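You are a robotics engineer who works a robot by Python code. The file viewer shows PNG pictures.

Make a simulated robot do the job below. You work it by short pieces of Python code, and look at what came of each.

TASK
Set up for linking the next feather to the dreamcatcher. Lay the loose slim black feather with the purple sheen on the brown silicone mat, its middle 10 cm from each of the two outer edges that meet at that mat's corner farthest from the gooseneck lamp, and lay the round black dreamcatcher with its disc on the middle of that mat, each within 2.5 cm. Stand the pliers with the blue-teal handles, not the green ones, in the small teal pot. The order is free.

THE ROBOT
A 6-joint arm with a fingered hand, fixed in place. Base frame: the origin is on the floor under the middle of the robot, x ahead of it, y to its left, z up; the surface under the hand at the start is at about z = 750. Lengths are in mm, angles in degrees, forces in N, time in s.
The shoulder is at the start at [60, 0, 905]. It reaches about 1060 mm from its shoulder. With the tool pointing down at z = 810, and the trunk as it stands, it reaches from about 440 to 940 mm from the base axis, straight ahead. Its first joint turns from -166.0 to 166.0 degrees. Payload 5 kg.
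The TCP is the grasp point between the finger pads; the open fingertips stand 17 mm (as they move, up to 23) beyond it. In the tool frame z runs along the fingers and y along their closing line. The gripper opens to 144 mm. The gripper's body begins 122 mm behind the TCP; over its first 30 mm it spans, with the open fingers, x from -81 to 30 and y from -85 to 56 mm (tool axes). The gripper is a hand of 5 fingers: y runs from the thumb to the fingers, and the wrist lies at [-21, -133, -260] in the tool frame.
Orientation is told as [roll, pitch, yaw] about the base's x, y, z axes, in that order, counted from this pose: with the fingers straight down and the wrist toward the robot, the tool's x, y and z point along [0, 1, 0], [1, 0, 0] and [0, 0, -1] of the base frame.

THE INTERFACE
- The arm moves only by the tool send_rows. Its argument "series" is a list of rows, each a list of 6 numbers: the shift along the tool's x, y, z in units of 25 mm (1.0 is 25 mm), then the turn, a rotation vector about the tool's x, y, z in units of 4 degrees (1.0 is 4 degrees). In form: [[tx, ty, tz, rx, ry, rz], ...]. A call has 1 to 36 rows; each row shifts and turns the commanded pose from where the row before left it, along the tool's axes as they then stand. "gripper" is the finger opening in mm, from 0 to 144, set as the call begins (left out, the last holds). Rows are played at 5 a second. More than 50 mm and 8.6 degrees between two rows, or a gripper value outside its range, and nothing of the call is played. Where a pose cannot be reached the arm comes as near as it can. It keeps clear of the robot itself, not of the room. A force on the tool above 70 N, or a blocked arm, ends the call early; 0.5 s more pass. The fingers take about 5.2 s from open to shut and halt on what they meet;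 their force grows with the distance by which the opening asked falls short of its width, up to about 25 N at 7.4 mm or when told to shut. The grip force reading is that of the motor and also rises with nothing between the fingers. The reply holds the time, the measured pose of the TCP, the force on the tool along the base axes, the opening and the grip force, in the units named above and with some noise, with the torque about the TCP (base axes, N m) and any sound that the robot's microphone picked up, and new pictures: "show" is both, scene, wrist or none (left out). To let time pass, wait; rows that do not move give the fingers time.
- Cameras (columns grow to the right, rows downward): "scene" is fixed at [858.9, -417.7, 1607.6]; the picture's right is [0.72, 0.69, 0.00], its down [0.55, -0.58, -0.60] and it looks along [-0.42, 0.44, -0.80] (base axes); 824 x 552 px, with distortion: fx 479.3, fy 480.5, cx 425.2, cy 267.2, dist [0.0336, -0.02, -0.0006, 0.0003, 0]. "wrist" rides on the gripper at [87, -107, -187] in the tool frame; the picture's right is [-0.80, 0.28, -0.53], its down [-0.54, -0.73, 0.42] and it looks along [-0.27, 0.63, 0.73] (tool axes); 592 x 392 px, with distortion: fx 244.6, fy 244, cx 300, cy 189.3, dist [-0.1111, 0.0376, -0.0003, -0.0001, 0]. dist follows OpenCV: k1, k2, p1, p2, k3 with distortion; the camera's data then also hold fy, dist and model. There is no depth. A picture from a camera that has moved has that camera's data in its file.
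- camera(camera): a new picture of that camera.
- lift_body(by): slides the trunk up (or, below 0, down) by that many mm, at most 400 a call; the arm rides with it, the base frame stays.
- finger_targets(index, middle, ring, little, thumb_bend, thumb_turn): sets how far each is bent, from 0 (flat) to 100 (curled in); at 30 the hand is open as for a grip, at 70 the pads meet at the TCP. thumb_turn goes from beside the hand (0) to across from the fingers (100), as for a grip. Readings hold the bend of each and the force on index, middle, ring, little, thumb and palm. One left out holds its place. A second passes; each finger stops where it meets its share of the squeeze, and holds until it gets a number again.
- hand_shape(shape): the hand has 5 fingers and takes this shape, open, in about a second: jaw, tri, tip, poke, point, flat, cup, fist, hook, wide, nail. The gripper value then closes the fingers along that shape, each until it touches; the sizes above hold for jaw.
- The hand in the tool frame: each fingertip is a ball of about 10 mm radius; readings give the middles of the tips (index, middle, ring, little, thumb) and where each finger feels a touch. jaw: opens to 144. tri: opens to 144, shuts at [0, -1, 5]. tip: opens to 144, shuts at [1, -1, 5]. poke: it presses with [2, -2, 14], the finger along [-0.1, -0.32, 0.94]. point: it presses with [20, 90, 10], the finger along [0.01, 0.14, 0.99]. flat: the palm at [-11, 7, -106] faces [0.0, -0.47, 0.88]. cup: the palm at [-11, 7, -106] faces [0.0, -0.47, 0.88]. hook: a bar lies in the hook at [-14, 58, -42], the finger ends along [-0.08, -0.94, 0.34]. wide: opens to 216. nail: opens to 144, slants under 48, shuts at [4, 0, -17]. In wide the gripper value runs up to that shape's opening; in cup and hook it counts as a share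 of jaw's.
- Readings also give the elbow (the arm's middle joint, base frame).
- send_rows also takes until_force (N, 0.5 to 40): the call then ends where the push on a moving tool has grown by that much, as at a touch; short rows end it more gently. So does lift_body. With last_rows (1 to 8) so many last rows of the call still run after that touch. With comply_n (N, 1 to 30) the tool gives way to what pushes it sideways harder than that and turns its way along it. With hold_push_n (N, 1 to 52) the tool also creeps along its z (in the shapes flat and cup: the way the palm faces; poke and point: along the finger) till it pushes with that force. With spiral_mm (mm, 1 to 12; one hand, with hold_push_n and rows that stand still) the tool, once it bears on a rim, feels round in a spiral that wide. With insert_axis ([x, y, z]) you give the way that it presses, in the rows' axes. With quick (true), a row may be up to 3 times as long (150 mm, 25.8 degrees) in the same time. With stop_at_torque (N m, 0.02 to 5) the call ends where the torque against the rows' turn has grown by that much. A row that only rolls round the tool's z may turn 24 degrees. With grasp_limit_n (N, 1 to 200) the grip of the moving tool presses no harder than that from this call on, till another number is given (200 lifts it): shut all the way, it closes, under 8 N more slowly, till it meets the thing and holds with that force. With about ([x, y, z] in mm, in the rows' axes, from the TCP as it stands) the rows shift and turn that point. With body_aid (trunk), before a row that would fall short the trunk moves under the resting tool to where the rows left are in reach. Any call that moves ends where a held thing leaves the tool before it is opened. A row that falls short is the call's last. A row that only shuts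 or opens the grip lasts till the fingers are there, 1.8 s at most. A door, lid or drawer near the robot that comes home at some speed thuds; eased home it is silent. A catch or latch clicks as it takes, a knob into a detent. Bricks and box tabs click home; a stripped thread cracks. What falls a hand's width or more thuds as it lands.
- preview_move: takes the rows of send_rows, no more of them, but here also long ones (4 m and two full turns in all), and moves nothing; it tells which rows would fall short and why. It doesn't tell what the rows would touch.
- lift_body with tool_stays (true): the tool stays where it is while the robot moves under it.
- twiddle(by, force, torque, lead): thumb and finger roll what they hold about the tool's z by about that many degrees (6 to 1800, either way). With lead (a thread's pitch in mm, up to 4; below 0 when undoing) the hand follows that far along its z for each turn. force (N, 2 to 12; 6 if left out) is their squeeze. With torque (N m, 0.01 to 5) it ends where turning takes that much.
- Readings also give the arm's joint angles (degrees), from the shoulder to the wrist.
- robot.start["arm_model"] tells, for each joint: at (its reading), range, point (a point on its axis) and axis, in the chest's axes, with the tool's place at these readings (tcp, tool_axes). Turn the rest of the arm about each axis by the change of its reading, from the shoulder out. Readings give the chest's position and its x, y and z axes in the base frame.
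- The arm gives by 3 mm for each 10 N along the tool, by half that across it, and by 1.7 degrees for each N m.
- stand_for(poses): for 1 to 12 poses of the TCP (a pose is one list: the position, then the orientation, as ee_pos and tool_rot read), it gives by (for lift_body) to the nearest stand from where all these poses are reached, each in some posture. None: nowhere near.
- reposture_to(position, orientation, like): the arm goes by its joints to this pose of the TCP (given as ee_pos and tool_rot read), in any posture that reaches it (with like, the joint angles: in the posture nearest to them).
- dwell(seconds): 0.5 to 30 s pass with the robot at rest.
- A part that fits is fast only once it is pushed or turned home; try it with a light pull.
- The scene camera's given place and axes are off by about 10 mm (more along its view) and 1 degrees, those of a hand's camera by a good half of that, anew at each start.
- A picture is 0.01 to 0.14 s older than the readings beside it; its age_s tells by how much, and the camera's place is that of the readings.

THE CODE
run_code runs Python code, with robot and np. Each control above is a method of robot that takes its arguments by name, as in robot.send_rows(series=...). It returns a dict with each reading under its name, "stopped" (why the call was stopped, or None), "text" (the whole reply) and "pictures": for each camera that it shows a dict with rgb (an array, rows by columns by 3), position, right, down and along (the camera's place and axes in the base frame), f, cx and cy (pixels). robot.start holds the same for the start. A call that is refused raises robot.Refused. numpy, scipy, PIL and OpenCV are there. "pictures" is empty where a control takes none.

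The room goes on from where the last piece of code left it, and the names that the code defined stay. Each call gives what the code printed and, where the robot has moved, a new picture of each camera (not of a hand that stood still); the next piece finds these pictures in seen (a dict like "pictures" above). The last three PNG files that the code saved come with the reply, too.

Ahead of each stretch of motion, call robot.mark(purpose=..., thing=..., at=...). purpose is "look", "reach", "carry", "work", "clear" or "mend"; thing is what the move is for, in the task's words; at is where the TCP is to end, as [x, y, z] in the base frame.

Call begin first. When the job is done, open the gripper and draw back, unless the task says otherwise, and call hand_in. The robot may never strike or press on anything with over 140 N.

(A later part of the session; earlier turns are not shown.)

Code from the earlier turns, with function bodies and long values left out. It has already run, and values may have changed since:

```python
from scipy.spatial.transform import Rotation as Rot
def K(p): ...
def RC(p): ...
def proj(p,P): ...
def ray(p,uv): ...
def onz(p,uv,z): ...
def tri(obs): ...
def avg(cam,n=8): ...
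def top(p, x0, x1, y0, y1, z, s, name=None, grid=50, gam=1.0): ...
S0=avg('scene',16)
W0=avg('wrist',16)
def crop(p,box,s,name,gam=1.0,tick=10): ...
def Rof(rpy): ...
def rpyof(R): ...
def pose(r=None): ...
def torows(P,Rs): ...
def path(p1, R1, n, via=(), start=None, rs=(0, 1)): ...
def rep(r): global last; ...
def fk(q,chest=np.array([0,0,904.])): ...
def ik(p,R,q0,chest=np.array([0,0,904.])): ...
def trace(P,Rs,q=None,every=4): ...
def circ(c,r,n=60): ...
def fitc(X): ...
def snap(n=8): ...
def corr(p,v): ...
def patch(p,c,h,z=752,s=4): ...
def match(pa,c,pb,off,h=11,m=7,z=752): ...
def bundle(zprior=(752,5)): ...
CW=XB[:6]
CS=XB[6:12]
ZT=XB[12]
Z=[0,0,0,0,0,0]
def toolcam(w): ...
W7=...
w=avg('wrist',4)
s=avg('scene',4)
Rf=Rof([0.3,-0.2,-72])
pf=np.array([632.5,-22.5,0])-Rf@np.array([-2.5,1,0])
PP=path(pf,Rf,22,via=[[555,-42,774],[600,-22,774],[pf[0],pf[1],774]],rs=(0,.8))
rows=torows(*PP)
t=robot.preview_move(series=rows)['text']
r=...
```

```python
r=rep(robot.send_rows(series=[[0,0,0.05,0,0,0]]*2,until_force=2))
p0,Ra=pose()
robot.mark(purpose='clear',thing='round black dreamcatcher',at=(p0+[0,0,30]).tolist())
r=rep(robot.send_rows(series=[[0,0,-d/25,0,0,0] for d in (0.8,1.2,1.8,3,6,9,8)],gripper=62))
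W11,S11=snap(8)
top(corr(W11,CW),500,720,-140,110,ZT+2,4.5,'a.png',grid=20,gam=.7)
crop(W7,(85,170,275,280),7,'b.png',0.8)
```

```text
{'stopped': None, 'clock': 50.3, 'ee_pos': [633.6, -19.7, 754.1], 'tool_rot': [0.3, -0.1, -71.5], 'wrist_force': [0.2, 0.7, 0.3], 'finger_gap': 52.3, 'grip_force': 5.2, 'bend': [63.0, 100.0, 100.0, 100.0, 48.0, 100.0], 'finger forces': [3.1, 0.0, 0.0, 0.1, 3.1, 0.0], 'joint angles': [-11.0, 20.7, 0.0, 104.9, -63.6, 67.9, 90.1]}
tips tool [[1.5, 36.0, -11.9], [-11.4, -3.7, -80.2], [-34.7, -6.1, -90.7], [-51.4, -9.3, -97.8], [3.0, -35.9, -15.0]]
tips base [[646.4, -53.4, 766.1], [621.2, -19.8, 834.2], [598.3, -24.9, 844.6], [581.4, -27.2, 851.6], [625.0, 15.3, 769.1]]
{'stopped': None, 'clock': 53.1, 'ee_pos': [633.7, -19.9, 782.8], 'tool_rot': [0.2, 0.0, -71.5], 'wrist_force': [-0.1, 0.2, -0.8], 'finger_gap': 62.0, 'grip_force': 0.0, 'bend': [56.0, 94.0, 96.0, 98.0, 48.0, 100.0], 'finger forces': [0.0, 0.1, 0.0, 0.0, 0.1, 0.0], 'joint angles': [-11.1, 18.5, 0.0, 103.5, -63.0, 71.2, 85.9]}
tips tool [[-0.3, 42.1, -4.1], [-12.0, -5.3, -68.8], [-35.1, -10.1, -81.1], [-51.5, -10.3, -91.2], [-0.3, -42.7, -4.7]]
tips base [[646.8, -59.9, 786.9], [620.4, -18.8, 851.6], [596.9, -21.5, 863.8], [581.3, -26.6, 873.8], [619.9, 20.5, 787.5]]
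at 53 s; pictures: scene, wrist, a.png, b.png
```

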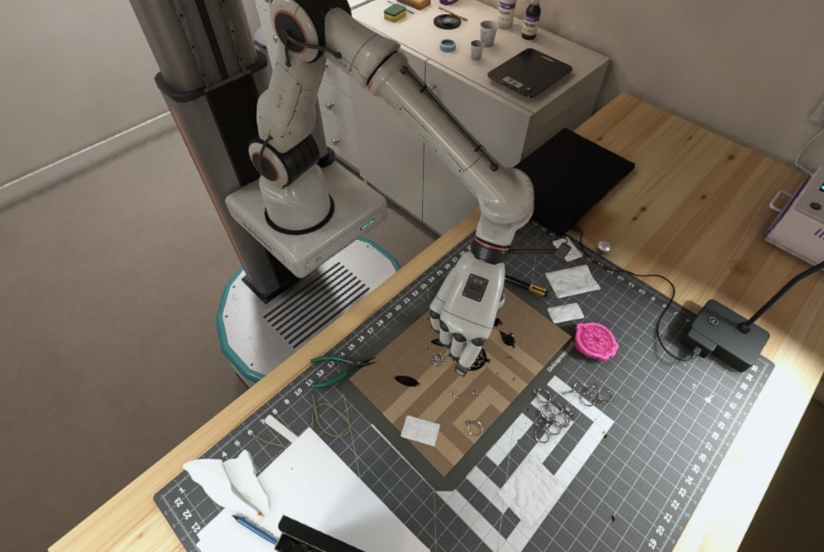

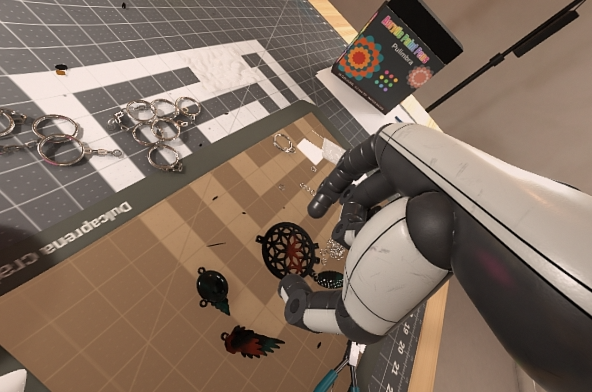

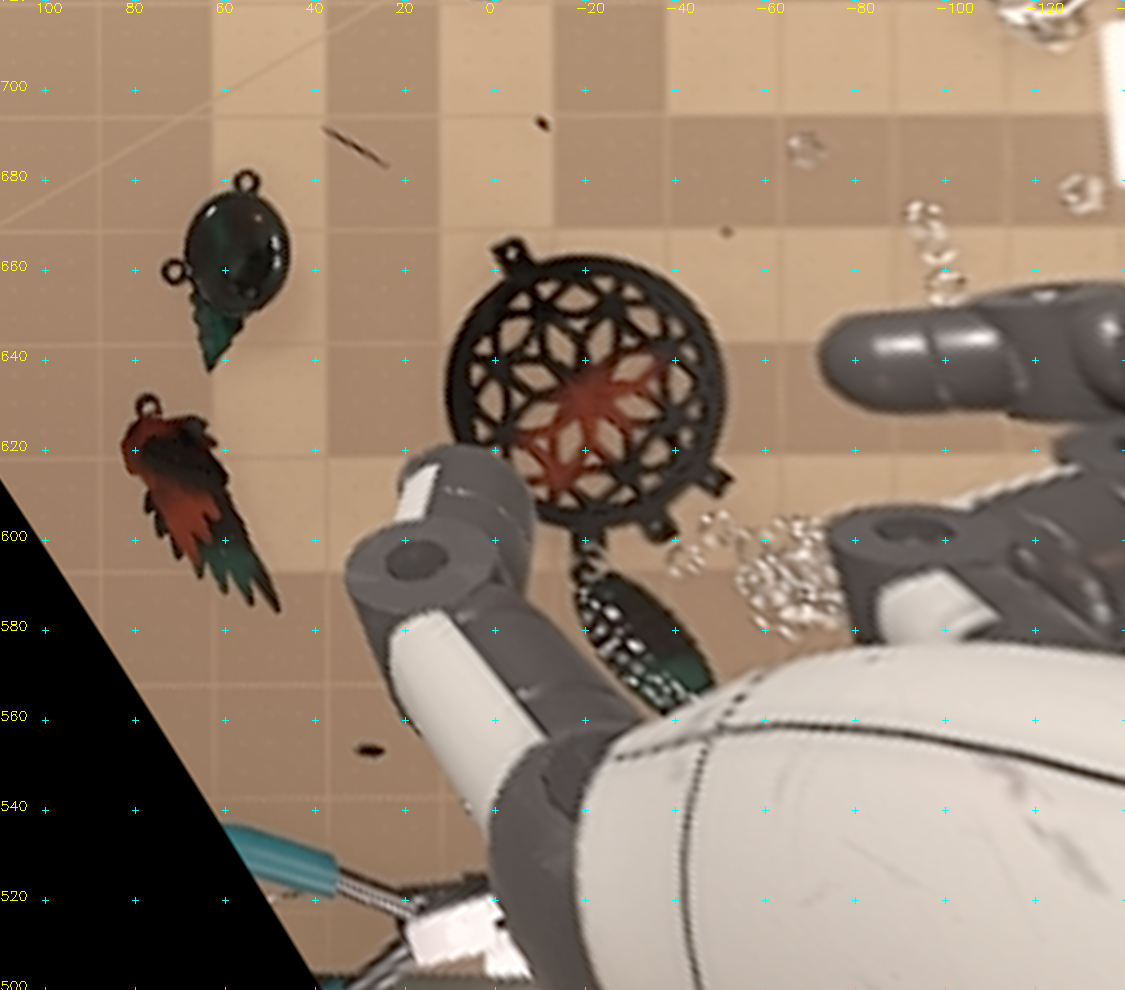

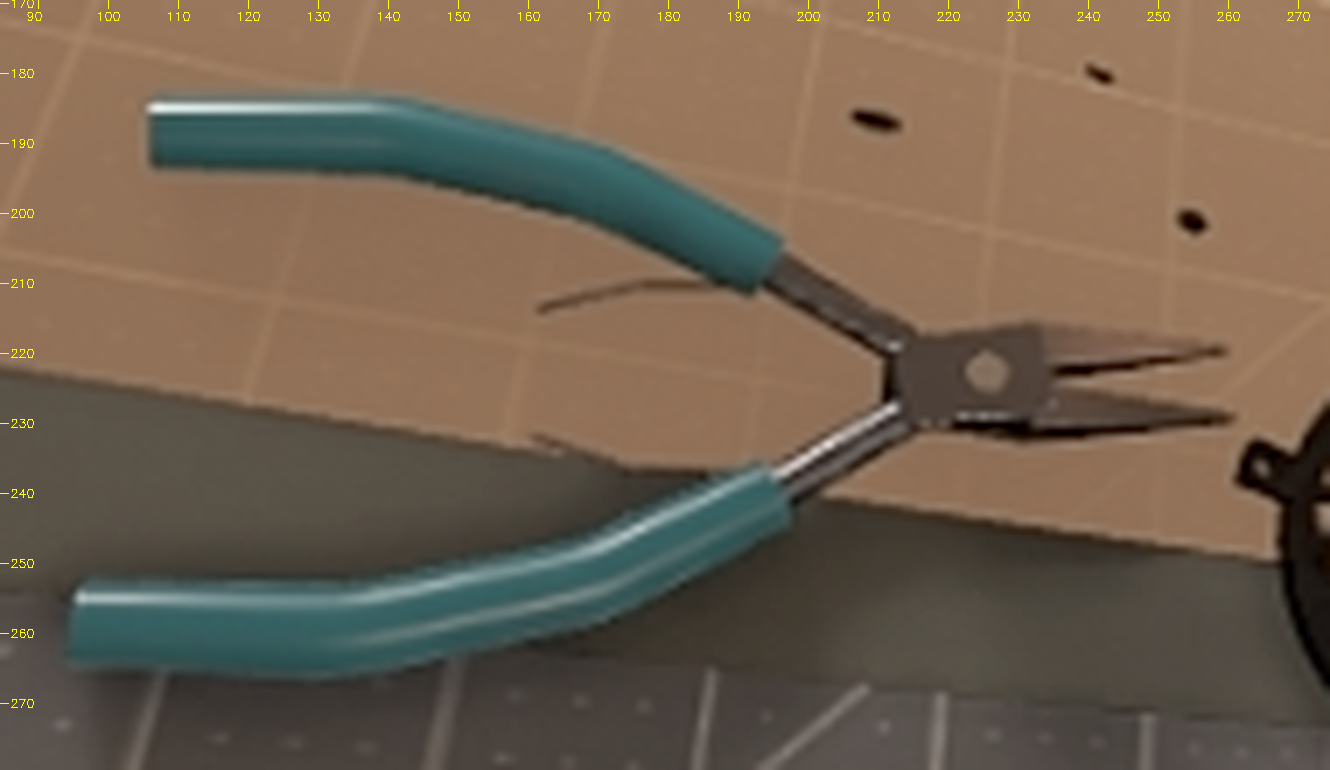

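```python
w7=corr(W7,CW);s0=corr(S0,CS);w0=corr(W0,CW)
offs=[]
for c in [(551,27),(547,-17),(450,61),(450,85),(450,10),(586,11)]:
    c2,sc=match(w7,c,s0,np.array([0,0]),z=ZT-.7);offs.append(c2-c);print(c2-c,sc)
w7['position']=w7['position']+np.r_[np.median(offs,0),0]
a=lambda x,y:(x/7+85-.5,y/7+170-.5)
b=lambda x,y:(x/10+370-.5,y/10+265-.5)
c=lambda x,y:(x/10+160-.5,y/10+215-.5)
pts={}
for n,u,v,ww in [('endF',a(150,133),b(812,108),c(176,117)),('endN',a(72,622),b(812,108),c(62,362)),('slF',a(768,266),b(808,402),c(468,278)),('slN',a(775,494),b(702,335),c(420,410)),('tipF',a(1230,351),b(612,582),c(722,424)),('tipN',a(1238,419),b(572,556),c(706,467))]:
    if n=='endF': v=b(1016,218)
    X,e=tri([(w7,u),(s0,v),(w0,ww)]);pts[n]=X;print(n,np.round(X,1),e)
top(w7,460,560,-40,120,759.5,8,'a.png',grid=10,gam=.8)
w=lambda L:[((x-600)/12+5-.5,y/12+155-.5) for x,y in L]
s=lambda L:[(x/12+485-.5,y/12+190-.5) for x,y in L]
print('base W',fitc(onz(w0,w([(950,570),(1030,610),(1130,620),(1250,597),(1340,540),(1382,460)]),754)))
print('base S',fitc(onz(s0,s([(150,430),(175,485),(230,520),(290,528),(350,512),(398,460)]),754)))
for z in (815,820,825):
    print(z,fitc(onz(w0,w([(695,250),(760,140),(880,82),(1020,63),(1180,100),(1280,210),(1220,335),(1100,403),(980,417),(800,375)]),z)),fitc(onz(w0,w([(735,250),(800,150),(1020,90),(1180,125),(1258,220),(1200,320),(1000,392),(820,355)]),z)),fitc(onz(s0,s([(198,185),(240,120),(310,101),(400,125),(453,210),(410,278),(330,292),(240,262)]),z)))
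def Rt(yaw,t): return Rof([0,0,yaw])@Rot.from_rotvec([0,-np.radians(t),0]).as_matrix()
for t in (0,15):
    print('tilt',t,np.round(Rt(9,t),2).T)
    PP=path([509,75,756],Rt(9,t),16);q=trace(*PP)
    PP2=path([474,297,935],Rt(20,t-85),20,start=(PP[0][-1],PP[1][-1]),via=[[509,75,850],[480,240,950]]);q=trace(*PP2,q=q,every=2)
    PP3=path([474,297,857],Rt(20,t-85),4,start=(PP2[0][-1],PP2[1][-1]));q=trace(*PP3,q=q)
```

```text
[1.25 0.75] 0.9542317390441895
[1. 1.] 0.9397867321968079
[ 2.   -0.25] 0.9599643349647522
[2. 0.] 0.9556765556335449
[ 2.   -0.25] 0.9379017949104309
[1.5 1. ] 0.9531084895133972
endF [529.9 101.9 761.5] [array([ 0. , -0.5]), array([-0.5,  0.2]), array([-0.3, -0.3])]
endN [479.9  93.5 761.9] [array([ 0.8, -0.1]), array([-0.1, -0. ]), array([-0.2, -0.2])]
slF [529.7  37.9 760.3] [array([ 0.5, -0.9]), array([0.1, 0. ]), array([-0.3,  0.4])]
slN [502.5  33.4 761.4] [array([ 0.2, -1.4]), array([-0.3,  0.1]), array([-0.4,  0.2])]
tipF [529.8 -21.5 759.4] [array([-0.3, -0.2]), array([ 0., -0.]), array([0.1, 0.1])]
tipN [520.2 -22.7 759.8] [array([-0.3, -0.1]), array([ 0.2, -0.1]), array([0.2, 0.3])]
base W [475.  299.8  23.9]
base S [474.1 301.4  24.5]
815 [476.1 302.1  24.2] [476.2 301.8  21.2] [471.1 306.2  24.9]
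820 [474.8 299.4  23.9] [474.8 299.2  20.9] [473.6 301.7  24.7]
825 [473.5 296.8  23.7] [473.5 296.5  20.7] [476.1 297.2  24.6]
tilt 0 [[-0.16  0.99  0.  ]
 [ 0.99  0.16  0.  ]
 [ 0.    0.   -1.  ]]
0 [634. -20. 783.] [-11.  19.  -0. 103. -63.  71.  86.] 0.0 wrist [ 570.  100. 1043.]
4 [615.  -6. 779.] [-12.  13.  -0. 111. -63.  61.  83.] 0.0 wrist [ 529.   98. 1039.]
8 [571.  28. 769.] [-12.   2.   0. 127. -60.  37.  72.] 0.0 wrist [ 446.   78. 1030.]
12 [527.  61. 760.] [ -8.  -6.  -0. 137. -32.  16.  32.] 0.0 wrist [ 393.   46. 1020.]
16 [509.  75. 756.] [ -6.  -8.   0. 140.   6.  13. -15.] 0.0 wrist [ 381.   33. 1016.]
0 [509.  75. 756.] [ -6.  -8.   0. 140.   6.  13. -15.] 0.0 wrist [ 381.   33. 1016.]
2 [509.  75. 763.] [ -4.  -8.   0. 139.  16.  16. -26.] 0.0 wrist [ 383.   24. 1023.]
4 [508.  79. 783.] [ -0.  -9.  -0. 137.  30.  24. -44.] 0.0 wrist [ 390.   -0. 1039.]
6 [506.  94. 814.] [  5.  -9.  -0. 134.  38.  37. -55.] 0.0 wrist [ 399.  -28. 1059.]
8 [501. 123. 851.] [  8.  -8.  -0. 131.  43.  50. -61.] 0.0 wrist [ 410.  -47. 1071.]
10 [494. 165. 886.] [  8.  -7.   0. 130.  49.  62. -64.] 0.0 wrist [ 419.  -53. 1069.]
12 [486. 211. 914.] [  7.  -4.  -0. 130.  56.  70. -68.] 0.0 wrist [ 426.  -43. 1048.]
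14 [480. 250. 931.] [  4.   0.  -0. 132.  65.  77. -73.] 0.0 wrist [ 432.  -27. 1014.]
16 [476. 278. 936.] [  1.   5.   0. 133.  71.  84. -78.] 0.0 wrist [435. -10. 976.]
18 [474. 293. 936.] [ -0.   9.  -0. 133.  75.  89. -83.] 0.0 wrist [437.   2. 947.]
20 [474. 297. 935.] [ -1.  11.  -0. 133.  75.  91. -85.] 0.0 wrist [438.   6. 936.]
0 [474. 297. 935.] [ -1.  11.  -0. 133.  75.  91. -85.] 0.0 wrist [438.   6. 936.]
4 [474. 297. 857.] [ -1.  23.  -0. 133.  77.  94. -98.] 0.0 wrist [438.   6. 858.]
tilt 15 [[-0.15  0.95 -0.26]
 [ 0.99  0.16  0.  ]
 [ 0.04 -0.26 -0.97]]
0 [634. -20. 783.] [-11.  19.  -0. 103. -63.  71.  86.] 0.0 wrist [ 570.  100. 1043.]
4 [615.  -6. 779.] [-13.  14.   0. 110. -65.  64.  83.] 0.0 wrist [ 534.  108. 1036.]
8 [571.  28. 769.] [-16.   5.  -0. 125. -69.  47.  74.] 0.0 wrist [ 453.  114. 1023.]
12 [527.  61. 760.] [-18.  -4.  -0. 136. -68.  31.  59.] 0.0 wrist [ 390.  106. 1015.]
16 [509.  75. 756.] [-18.  -7.  -0. 139. -63.  24.  48.] 0.0 wrist [ 370.  100. 1013.]
0 [509.  75. 756.] [-18.  -7.  -0. 139. -63.  24.  48.] 0.0 wrist [ 370.  100. 1013.]
2 [509.  75. 763.] [-16.  -8.  -0. 139. -55.  22.  40.] 0.0 wrist [ 372.   91. 1022.]
4 [508.  79. 783.] [-12. -11.  -0. 137. -27.  21.  13.] 0.0 wrist [ 378.   67. 1046.]
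6 [506.  94. 814.] [ -7. -13.   0. 134.   5.  27. -20.] 0.0 wrist [ 387.   37. 1076.]
8 [501. 123. 851.] [ -2. -13.   0. 131.  23.  38. -39.] 0.0 wrist [ 397.   12. 1102.]
10 [494. 165. 886.] [  0. -12.  -0. 129.  35.  49. -48.] 0.0 wrist [ 4.070e+02 -1.000e+00  1.112e+03]
12 [486. 211. 914.] [  0. -10.   0. 128.  46.  58. -55.] 0.0 wrist [ 417.   -3. 1102.]
14 [480. 250. 931.] [ -0.  -7.   0. 129.  56.  64. -61.] 0.0 wrist [ 424.    2. 1075.]
16 [476. 278. 936.] [ -1.  -3.  -0. 130.  65.  69. -67.] 0.0 wrist [ 430.    8. 1042.]
18 [474. 293. 936.] [ -2.   0.   0. 131.  70.  74. -72.] 0.0 wrist [ 433.   13. 1014.]
20 [474. 297. 935.] [ -2.   2.   0. 132.  71.  75. -74.] 0.0 wrist [ 435.   15. 1004.]
0 [474. 297. 935.] [ -2.   2.   0. 132.  71.  75. -74.] 0.0 wrist [ 435.   15. 1004.]
4 [474. 297. 857.] [ -2.  12.   0. 134.  77.  77. -88.] 0.0 wrist [435.  15. 926.]
at 53 s; pictures: a.png
```

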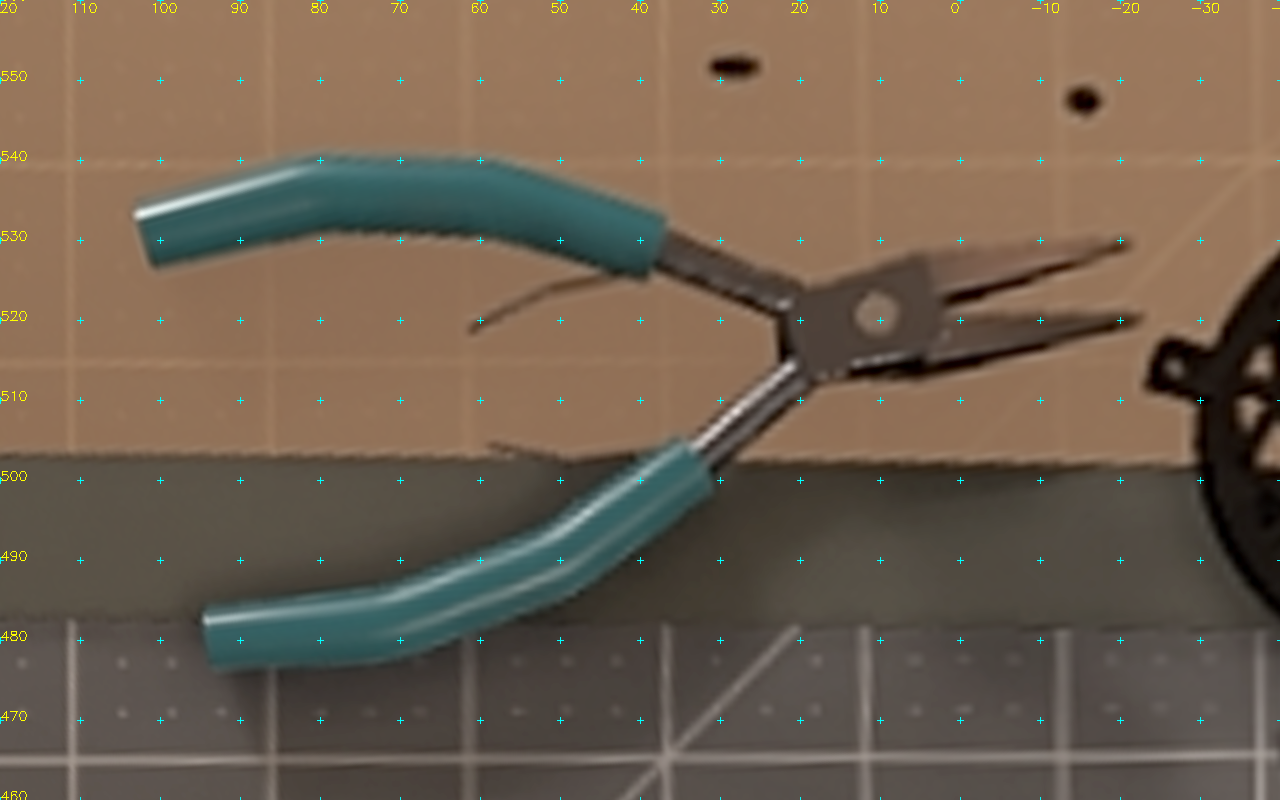

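```python
Rg=Rt(9.5,12)@Rot.from_rotvec([np.radians(-1.5),0,0]).as_matrix()
pg=np.array([509.7,69.6,768])-Rg@np.array([.5,-1,-8.8])
print(pg,Rg@np.array([0,38,-8.2]),Rg@np.array([0,-40,-9.4]))
robot.mark(purpose='reach',thing='pliers with the blue-teal handles',at=pg.tolist())
p0,_=pose();ph=pg-22*Rg[:,2]
PP=path(ph,Rg,17,via=[p0+[-15,10,25],ph-40*Rg[:,2]],rs=(0,.9));rows=torows(*PP)
t=robot.preview_move(series=rows)['text'];print(t,np.abs(np.array(rows)).max(0))
if t.startswith('every') and np.linalg.norm(np.array(rows)[:,3:],axis=1).max()<2.14:
    r=rep(robot.send_rows(series=rows,gripper=65))
    W12,S12=snap(8)
    top(corr(W12,CW),440,580,-40,130,761,7,'a.png',grid=10,gam=.8)
    crop(W12,(240,180,380,350),6,'b.png',0.7)
```

```text
[511.29483915  67.52210001 759.52481152] [36.93887909  8.11912893  8.99104872] [-39.96711646  -4.92806185   8.16723992]
every row is in reach
fingertips at the last pose, as now bent (base frame): [[551.0, 79.0, 786.0], [504.0, 73.0, 851.0], [502.0, 53.0, 868.0], [504.0, 38.0, 881.0], [469.0, 66.0, 785.0]] [0.27111658 0.80526343 0.17109014 0.24530527 0.23151561 2.07065276]
{'stopped': None, 'clock': 57.4, 'ee_pos': [512.0, 73.4, 780.0], 'tool_rot': [-12.3, -1.3, 9.4], 'wrist_force': [-1.2, -0.7, -0.2], 'finger_gap': 64.8, 'grip_force': 0.0, 'bend': [54.0, 93.0, 95.0, 96.0, 48.0, 100.0], 'finger forces': [0.1, 0.1, 0.1, 0.0, 0.0, 0.1], 'joint angles': [-14.9, -10.8, 0.0, 139.0, -50.0, 21.8, 34.4]}
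tips tool [[0.6, 42.6, -0.7], [-11.7, -5.9, -67.2], [-35.3, -10.3, -78.2], [-52.3, -10.5, -88.3], [0.1, -44.3, -1.6]]
tips base [[553.9, 81.1, 781.5], [504.2, 75.0, 848.0], [502.9, 53.8, 863.7], [504.7, 39.5, 877.2], [468.2, 66.6, 780.5]]
at 57 s; pictures: scene, wrist, a.png, b.png
```

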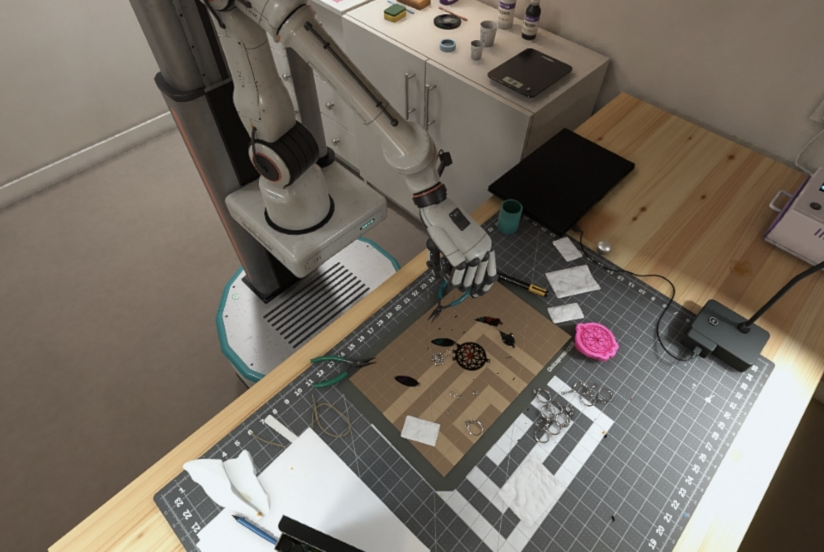

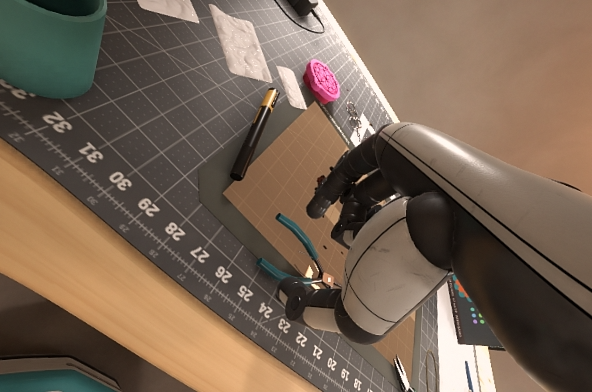

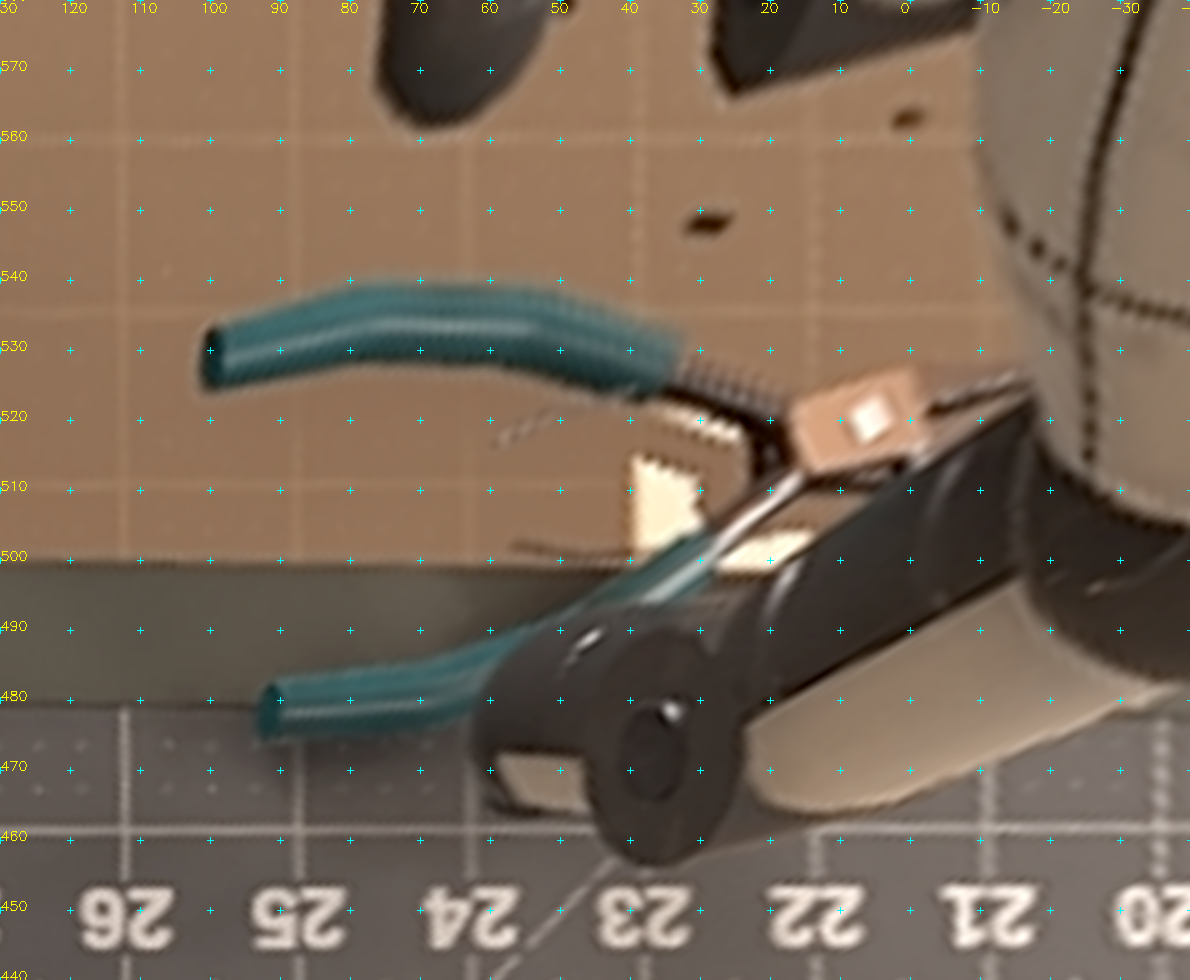

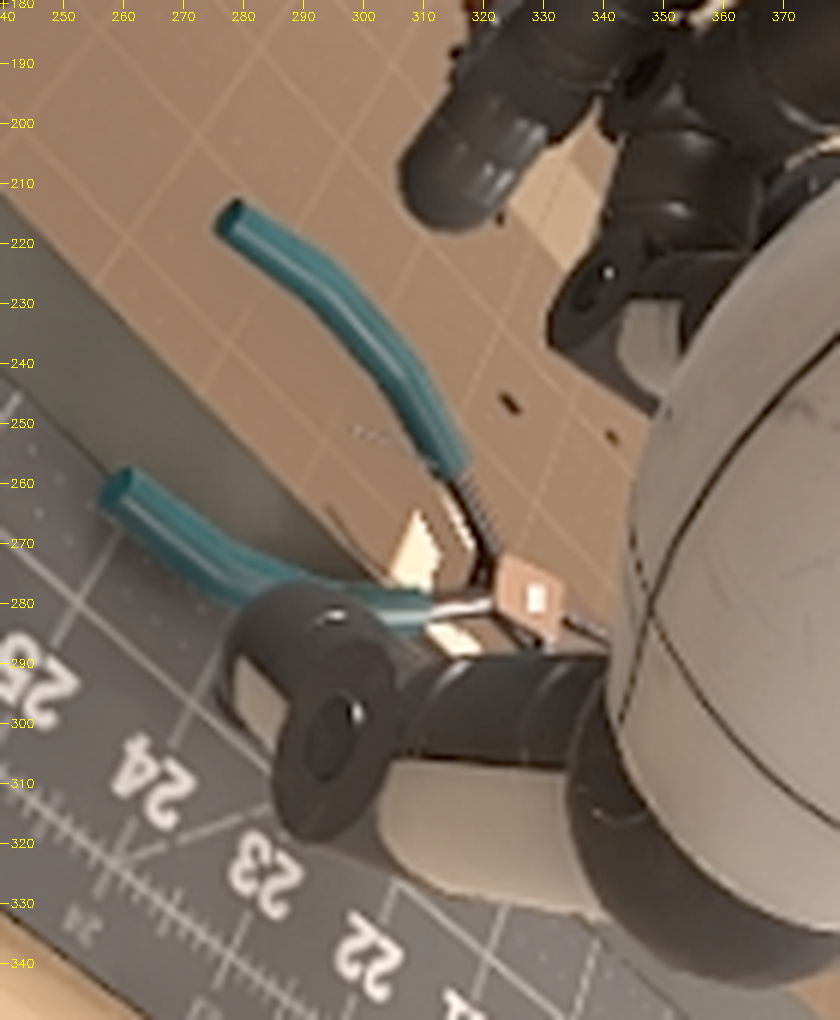

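```python
def brow(d,R=None):
    R=pose()[1] if R is None else R
    return [*map(float,R.T@np.array(d,float)/25),0,0,0]
rows=[brow([-1,-2.3,-3.5])]*3+[brow([0,0,-1.5])]*8
r=rep(robot.send_rows(series=rows,gripper=62,until_force=3));print(r.get('touch'))
W13,S13=snap(8)
top(corr(W13,CW),440,580,-40,130,761,7,'a.png',grid=10,gam=.8)
crop(W13,(240,180,380,350),6,'b.png',0.7)
```

```text
{'stopped': "stopped in row 10: the force on the tool changed by as much as was asked; the commanded pose now lies on the row's line, as far along as the tool got", 'clock': 59.9, 'ee_pos': [509.4, 64.9, 763.3], 'tool_rot': [-12.3, -1.3, 9.4], 'wrist_force': [-0.4, 0.0, 3.4], 'finger_gap': 61.8, 'grip_force': 0.1, 'bend': [56.0, 93.0, 95.0, 96.0, 48.0, 100.0], 'finger forces': [0.0, 0.0, 0.0, 0.1, 3.6, 0.1], 'joint angles': [-13.7, -9.4, 0.0, 140.7, -55.1, 18.6, 40.6]}
tips tool [[0.2, 40.7, -2.9], [-11.7, -5.9, -67.2], [-35.3, -10.3, -78.2], [-52.3, -12.0, -88.4], [0.4, -42.0, -5.0]]
tips base [[549.3, 72.3, 767.0], [501.6, 66.5, 831.3], [500.3, 45.3, 847.0], [500.7, 30.7, 860.5], [467.6, 59.5, 767.1]]
[None, None, None, None, [8.6, -43.0, 7.7]]
at 60 s; pictures: scene, wrist, a.png, b.png
```

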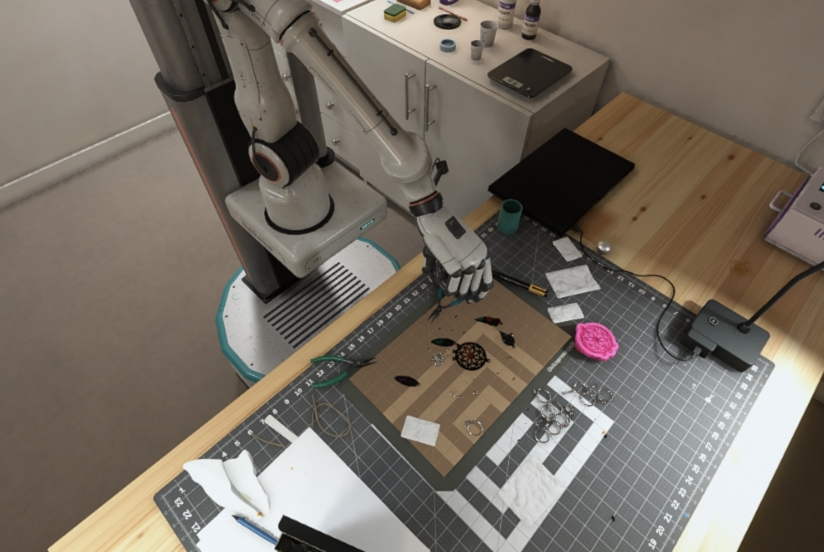

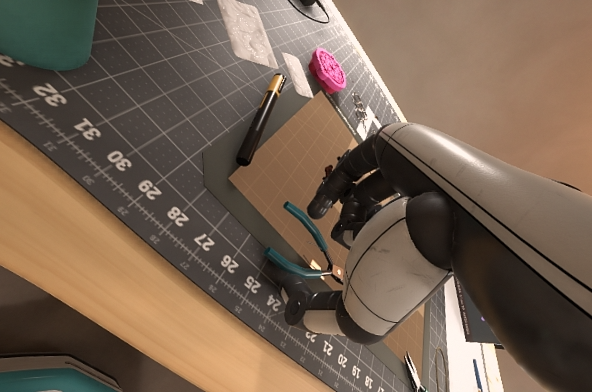

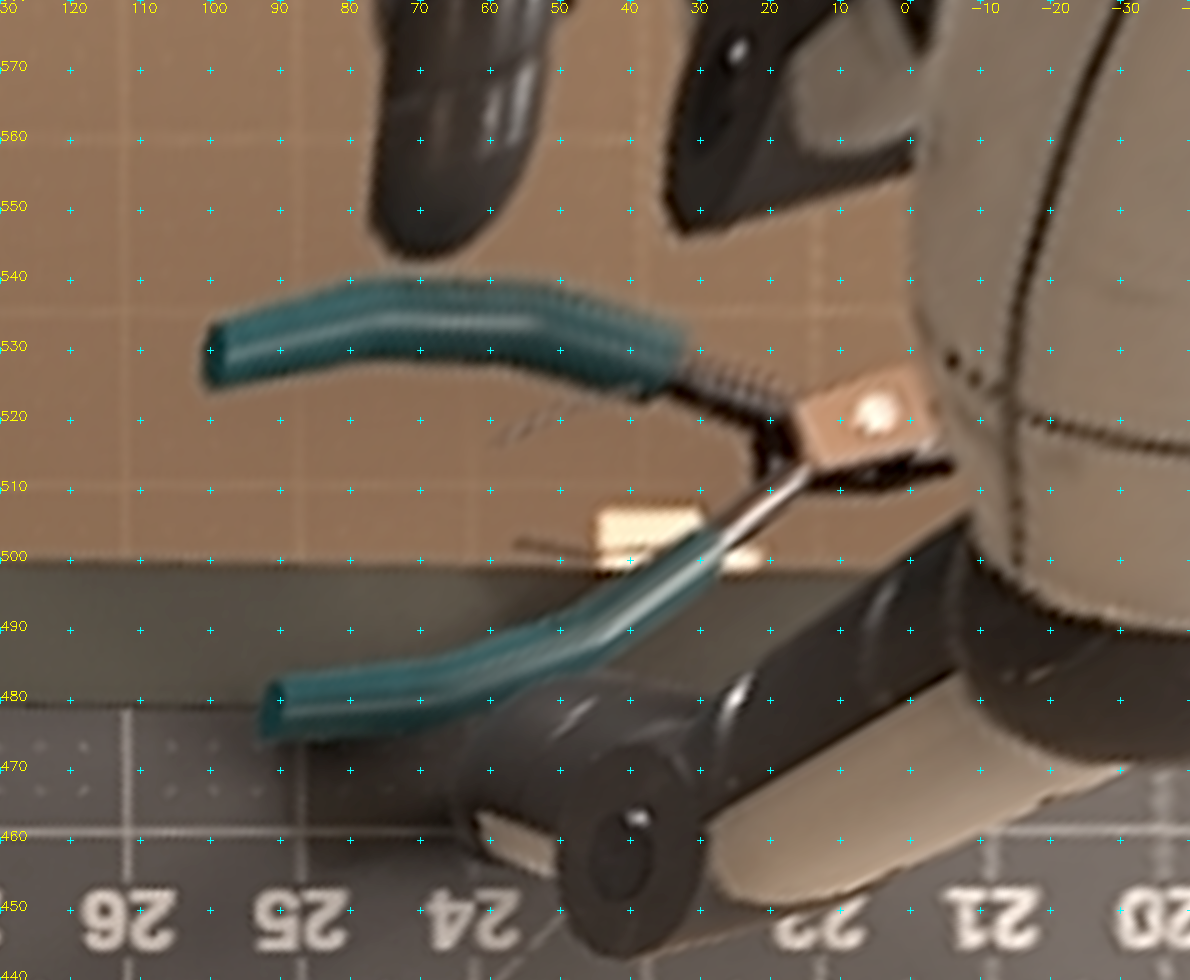

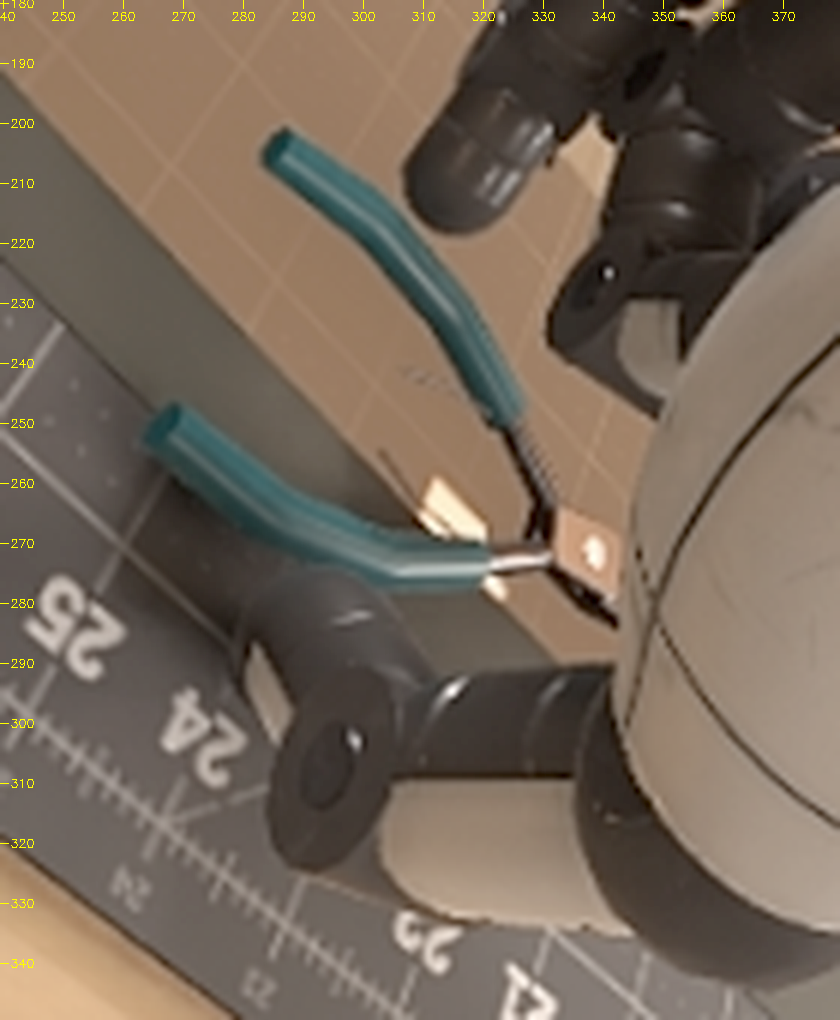

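```python
r=rep(robot.send_rows(series=[[0,0,0.05,0,0,0]]*4,gripper=56,grasp_limit_n=12));print(r.get('touch'))
W14,S14=snap(4)
top(corr(W14,CW),440,580,-40,130,761,7,'a.png',grid=10,gam=.8)
crop(W14,(240,180,380,350),6,'b.png',0.7)
```

```text
{'stopped': None, 'clock': 61.2, 'ee_pos': [507.2, 62.7, 759.3], 'tool_rot': [-12.2, -1.4, 9.5], 'wrist_force': [0.5, 1.0, 1.3], 'finger_gap': 58.0, 'grip_force': 5.3, 'bend': [61.0, 96.0, 98.0, 99.0, 48.0, 100.0], 'finger forces': [1.6, 0.1, 0.1, 0.1, 0.5, 0.0], 'joint angles': [-13.7, -9.3, 0.0, 141.2, -57.1, 18.0, 43.0]}
tips tool [[1.3, 35.5, -6.5], [-12.1, -5.1, -74.4], [-34.8, -8.3, -85.3], [-51.5, -10.1, -92.8], [0.2, -35.7, -9.3]]
tips base [[541.6, 71.1, 766.2], [499.7, 65.4, 834.4], [499.5, 45.2, 849.8], [499.9, 30.3, 860.6], [471.4, 58.9, 767.5]]
[[4.0, 30.1, 1.1], None, None, None, [3.6, -28.6, -2.9]]
at 61 s; pictures: scene, wrist, a.png, b.png
```

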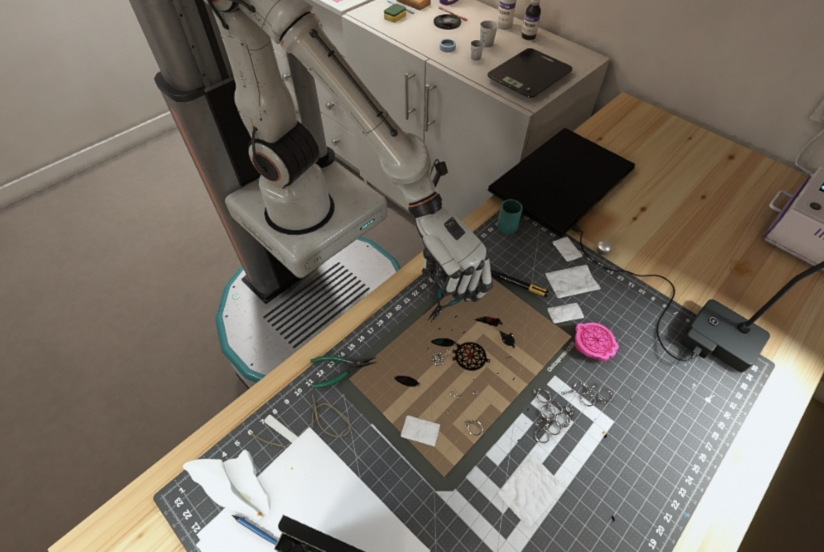

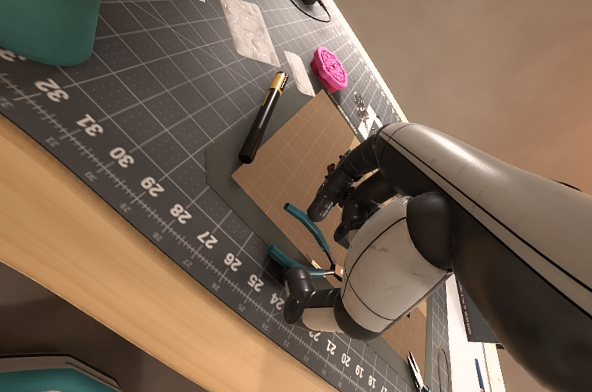

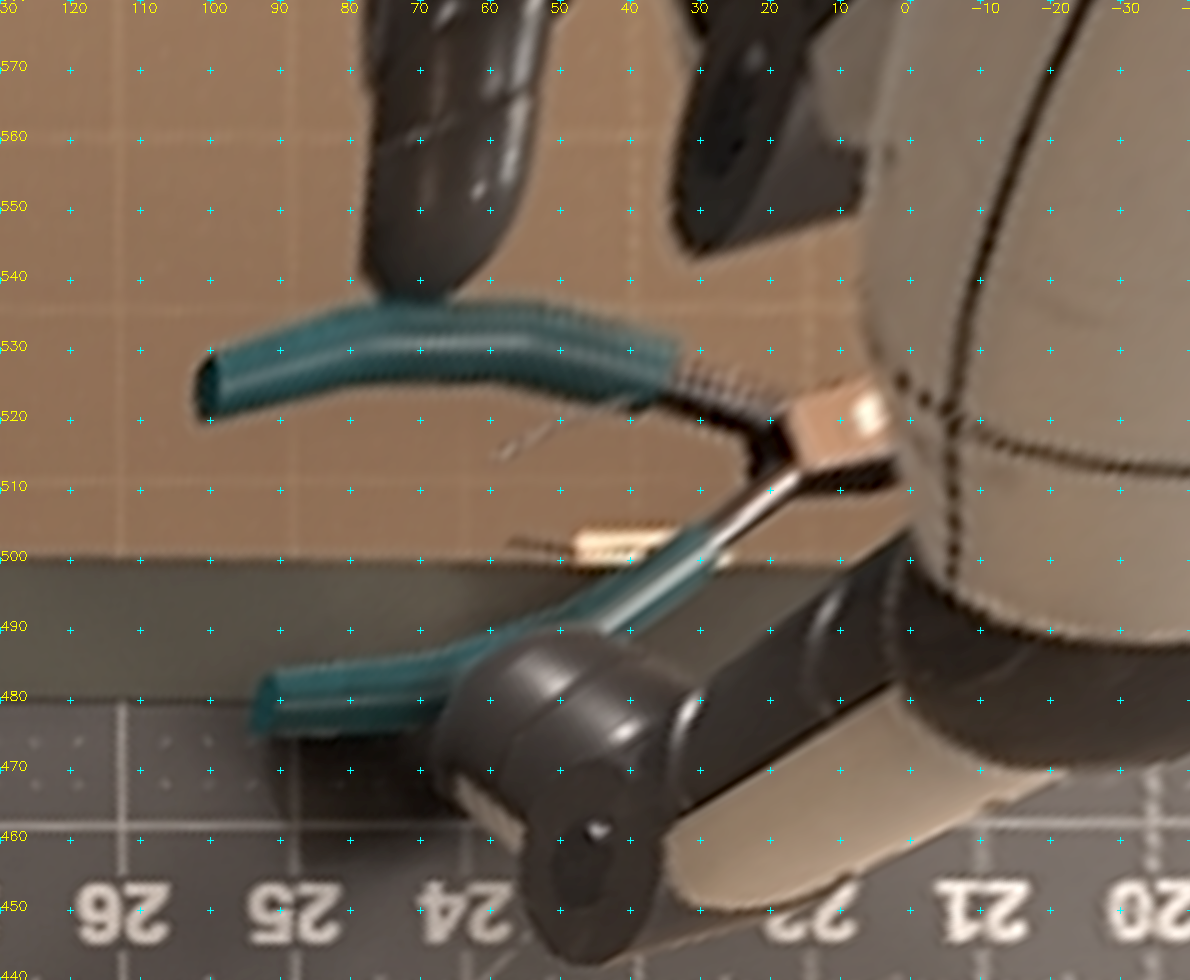

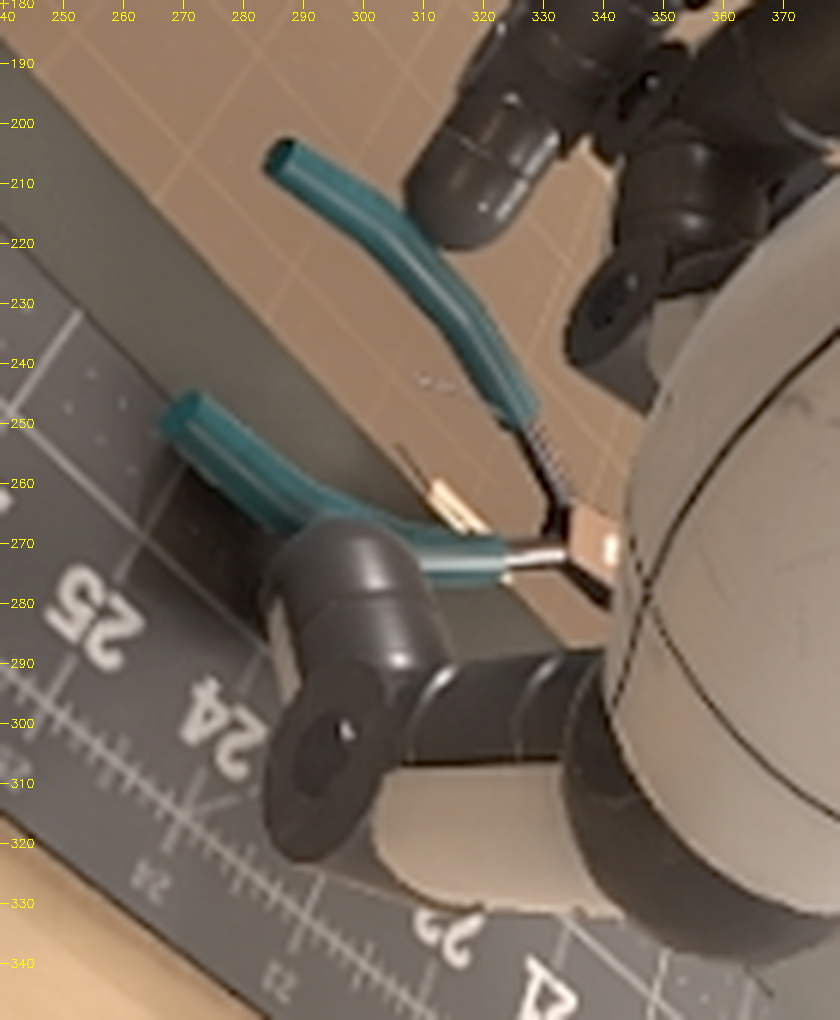

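```python
r=rep(robot.send_rows(series=[[0,0,0.06,0,0,0]]*4,gripper=50,until_force=4));print(r.get('touch'))
W14,S14=snap(4)
top(corr(W14,CW),440,580,-40,130,761,7,'a.png',grid=10,gam=.8)
crop(W14,(240,180,380,350),6,'b.png',0.7)
```

```text
{'stopped': "stopped in row 3: the force on the tool changed by as much as was asked; the commanded pose now lies on the row's line, as far along as the tool got", 'clock': 62.4, 'ee_pos': [509.1, 64.7, 756.6], 'tool_rot': [-12.3, -1.4, 9.4], 'wrist_force': [0.3, -0.6, 0.3], 'finger_gap': 55.3, 'grip_force': 5.3, 'bend': [63.0, 97.0, 98.0, 99.0, 48.0, 100.0], 'finger forces': [0.6, 0.1, 0.0, 0.0, 0.5, 0.0], 'joint angles': [-13.8, -9.0, 0.0, 141.1, -57.5, 18.0, 43.5]}
tips tool [[1.5, 33.8, -8.6], [-11.2, -4.8, -74.5], [-34.3, -8.2, -85.7], [-51.7, -11.0, -94.4], [-0.3, -35.6, -11.3]]
tips base [[541.7, 73.4, 765.5], [501.7, 68.5, 831.6], [501.3, 47.9, 847.4], [500.7, 32.5, 859.5], [473.4, 60.9, 766.8]]
[[2.5, 28.5, -2.3], None, None, None, [3.6, -28.0, -4.2]]
at 62 s; pictures: scene, wrist, a.png, b.png
```

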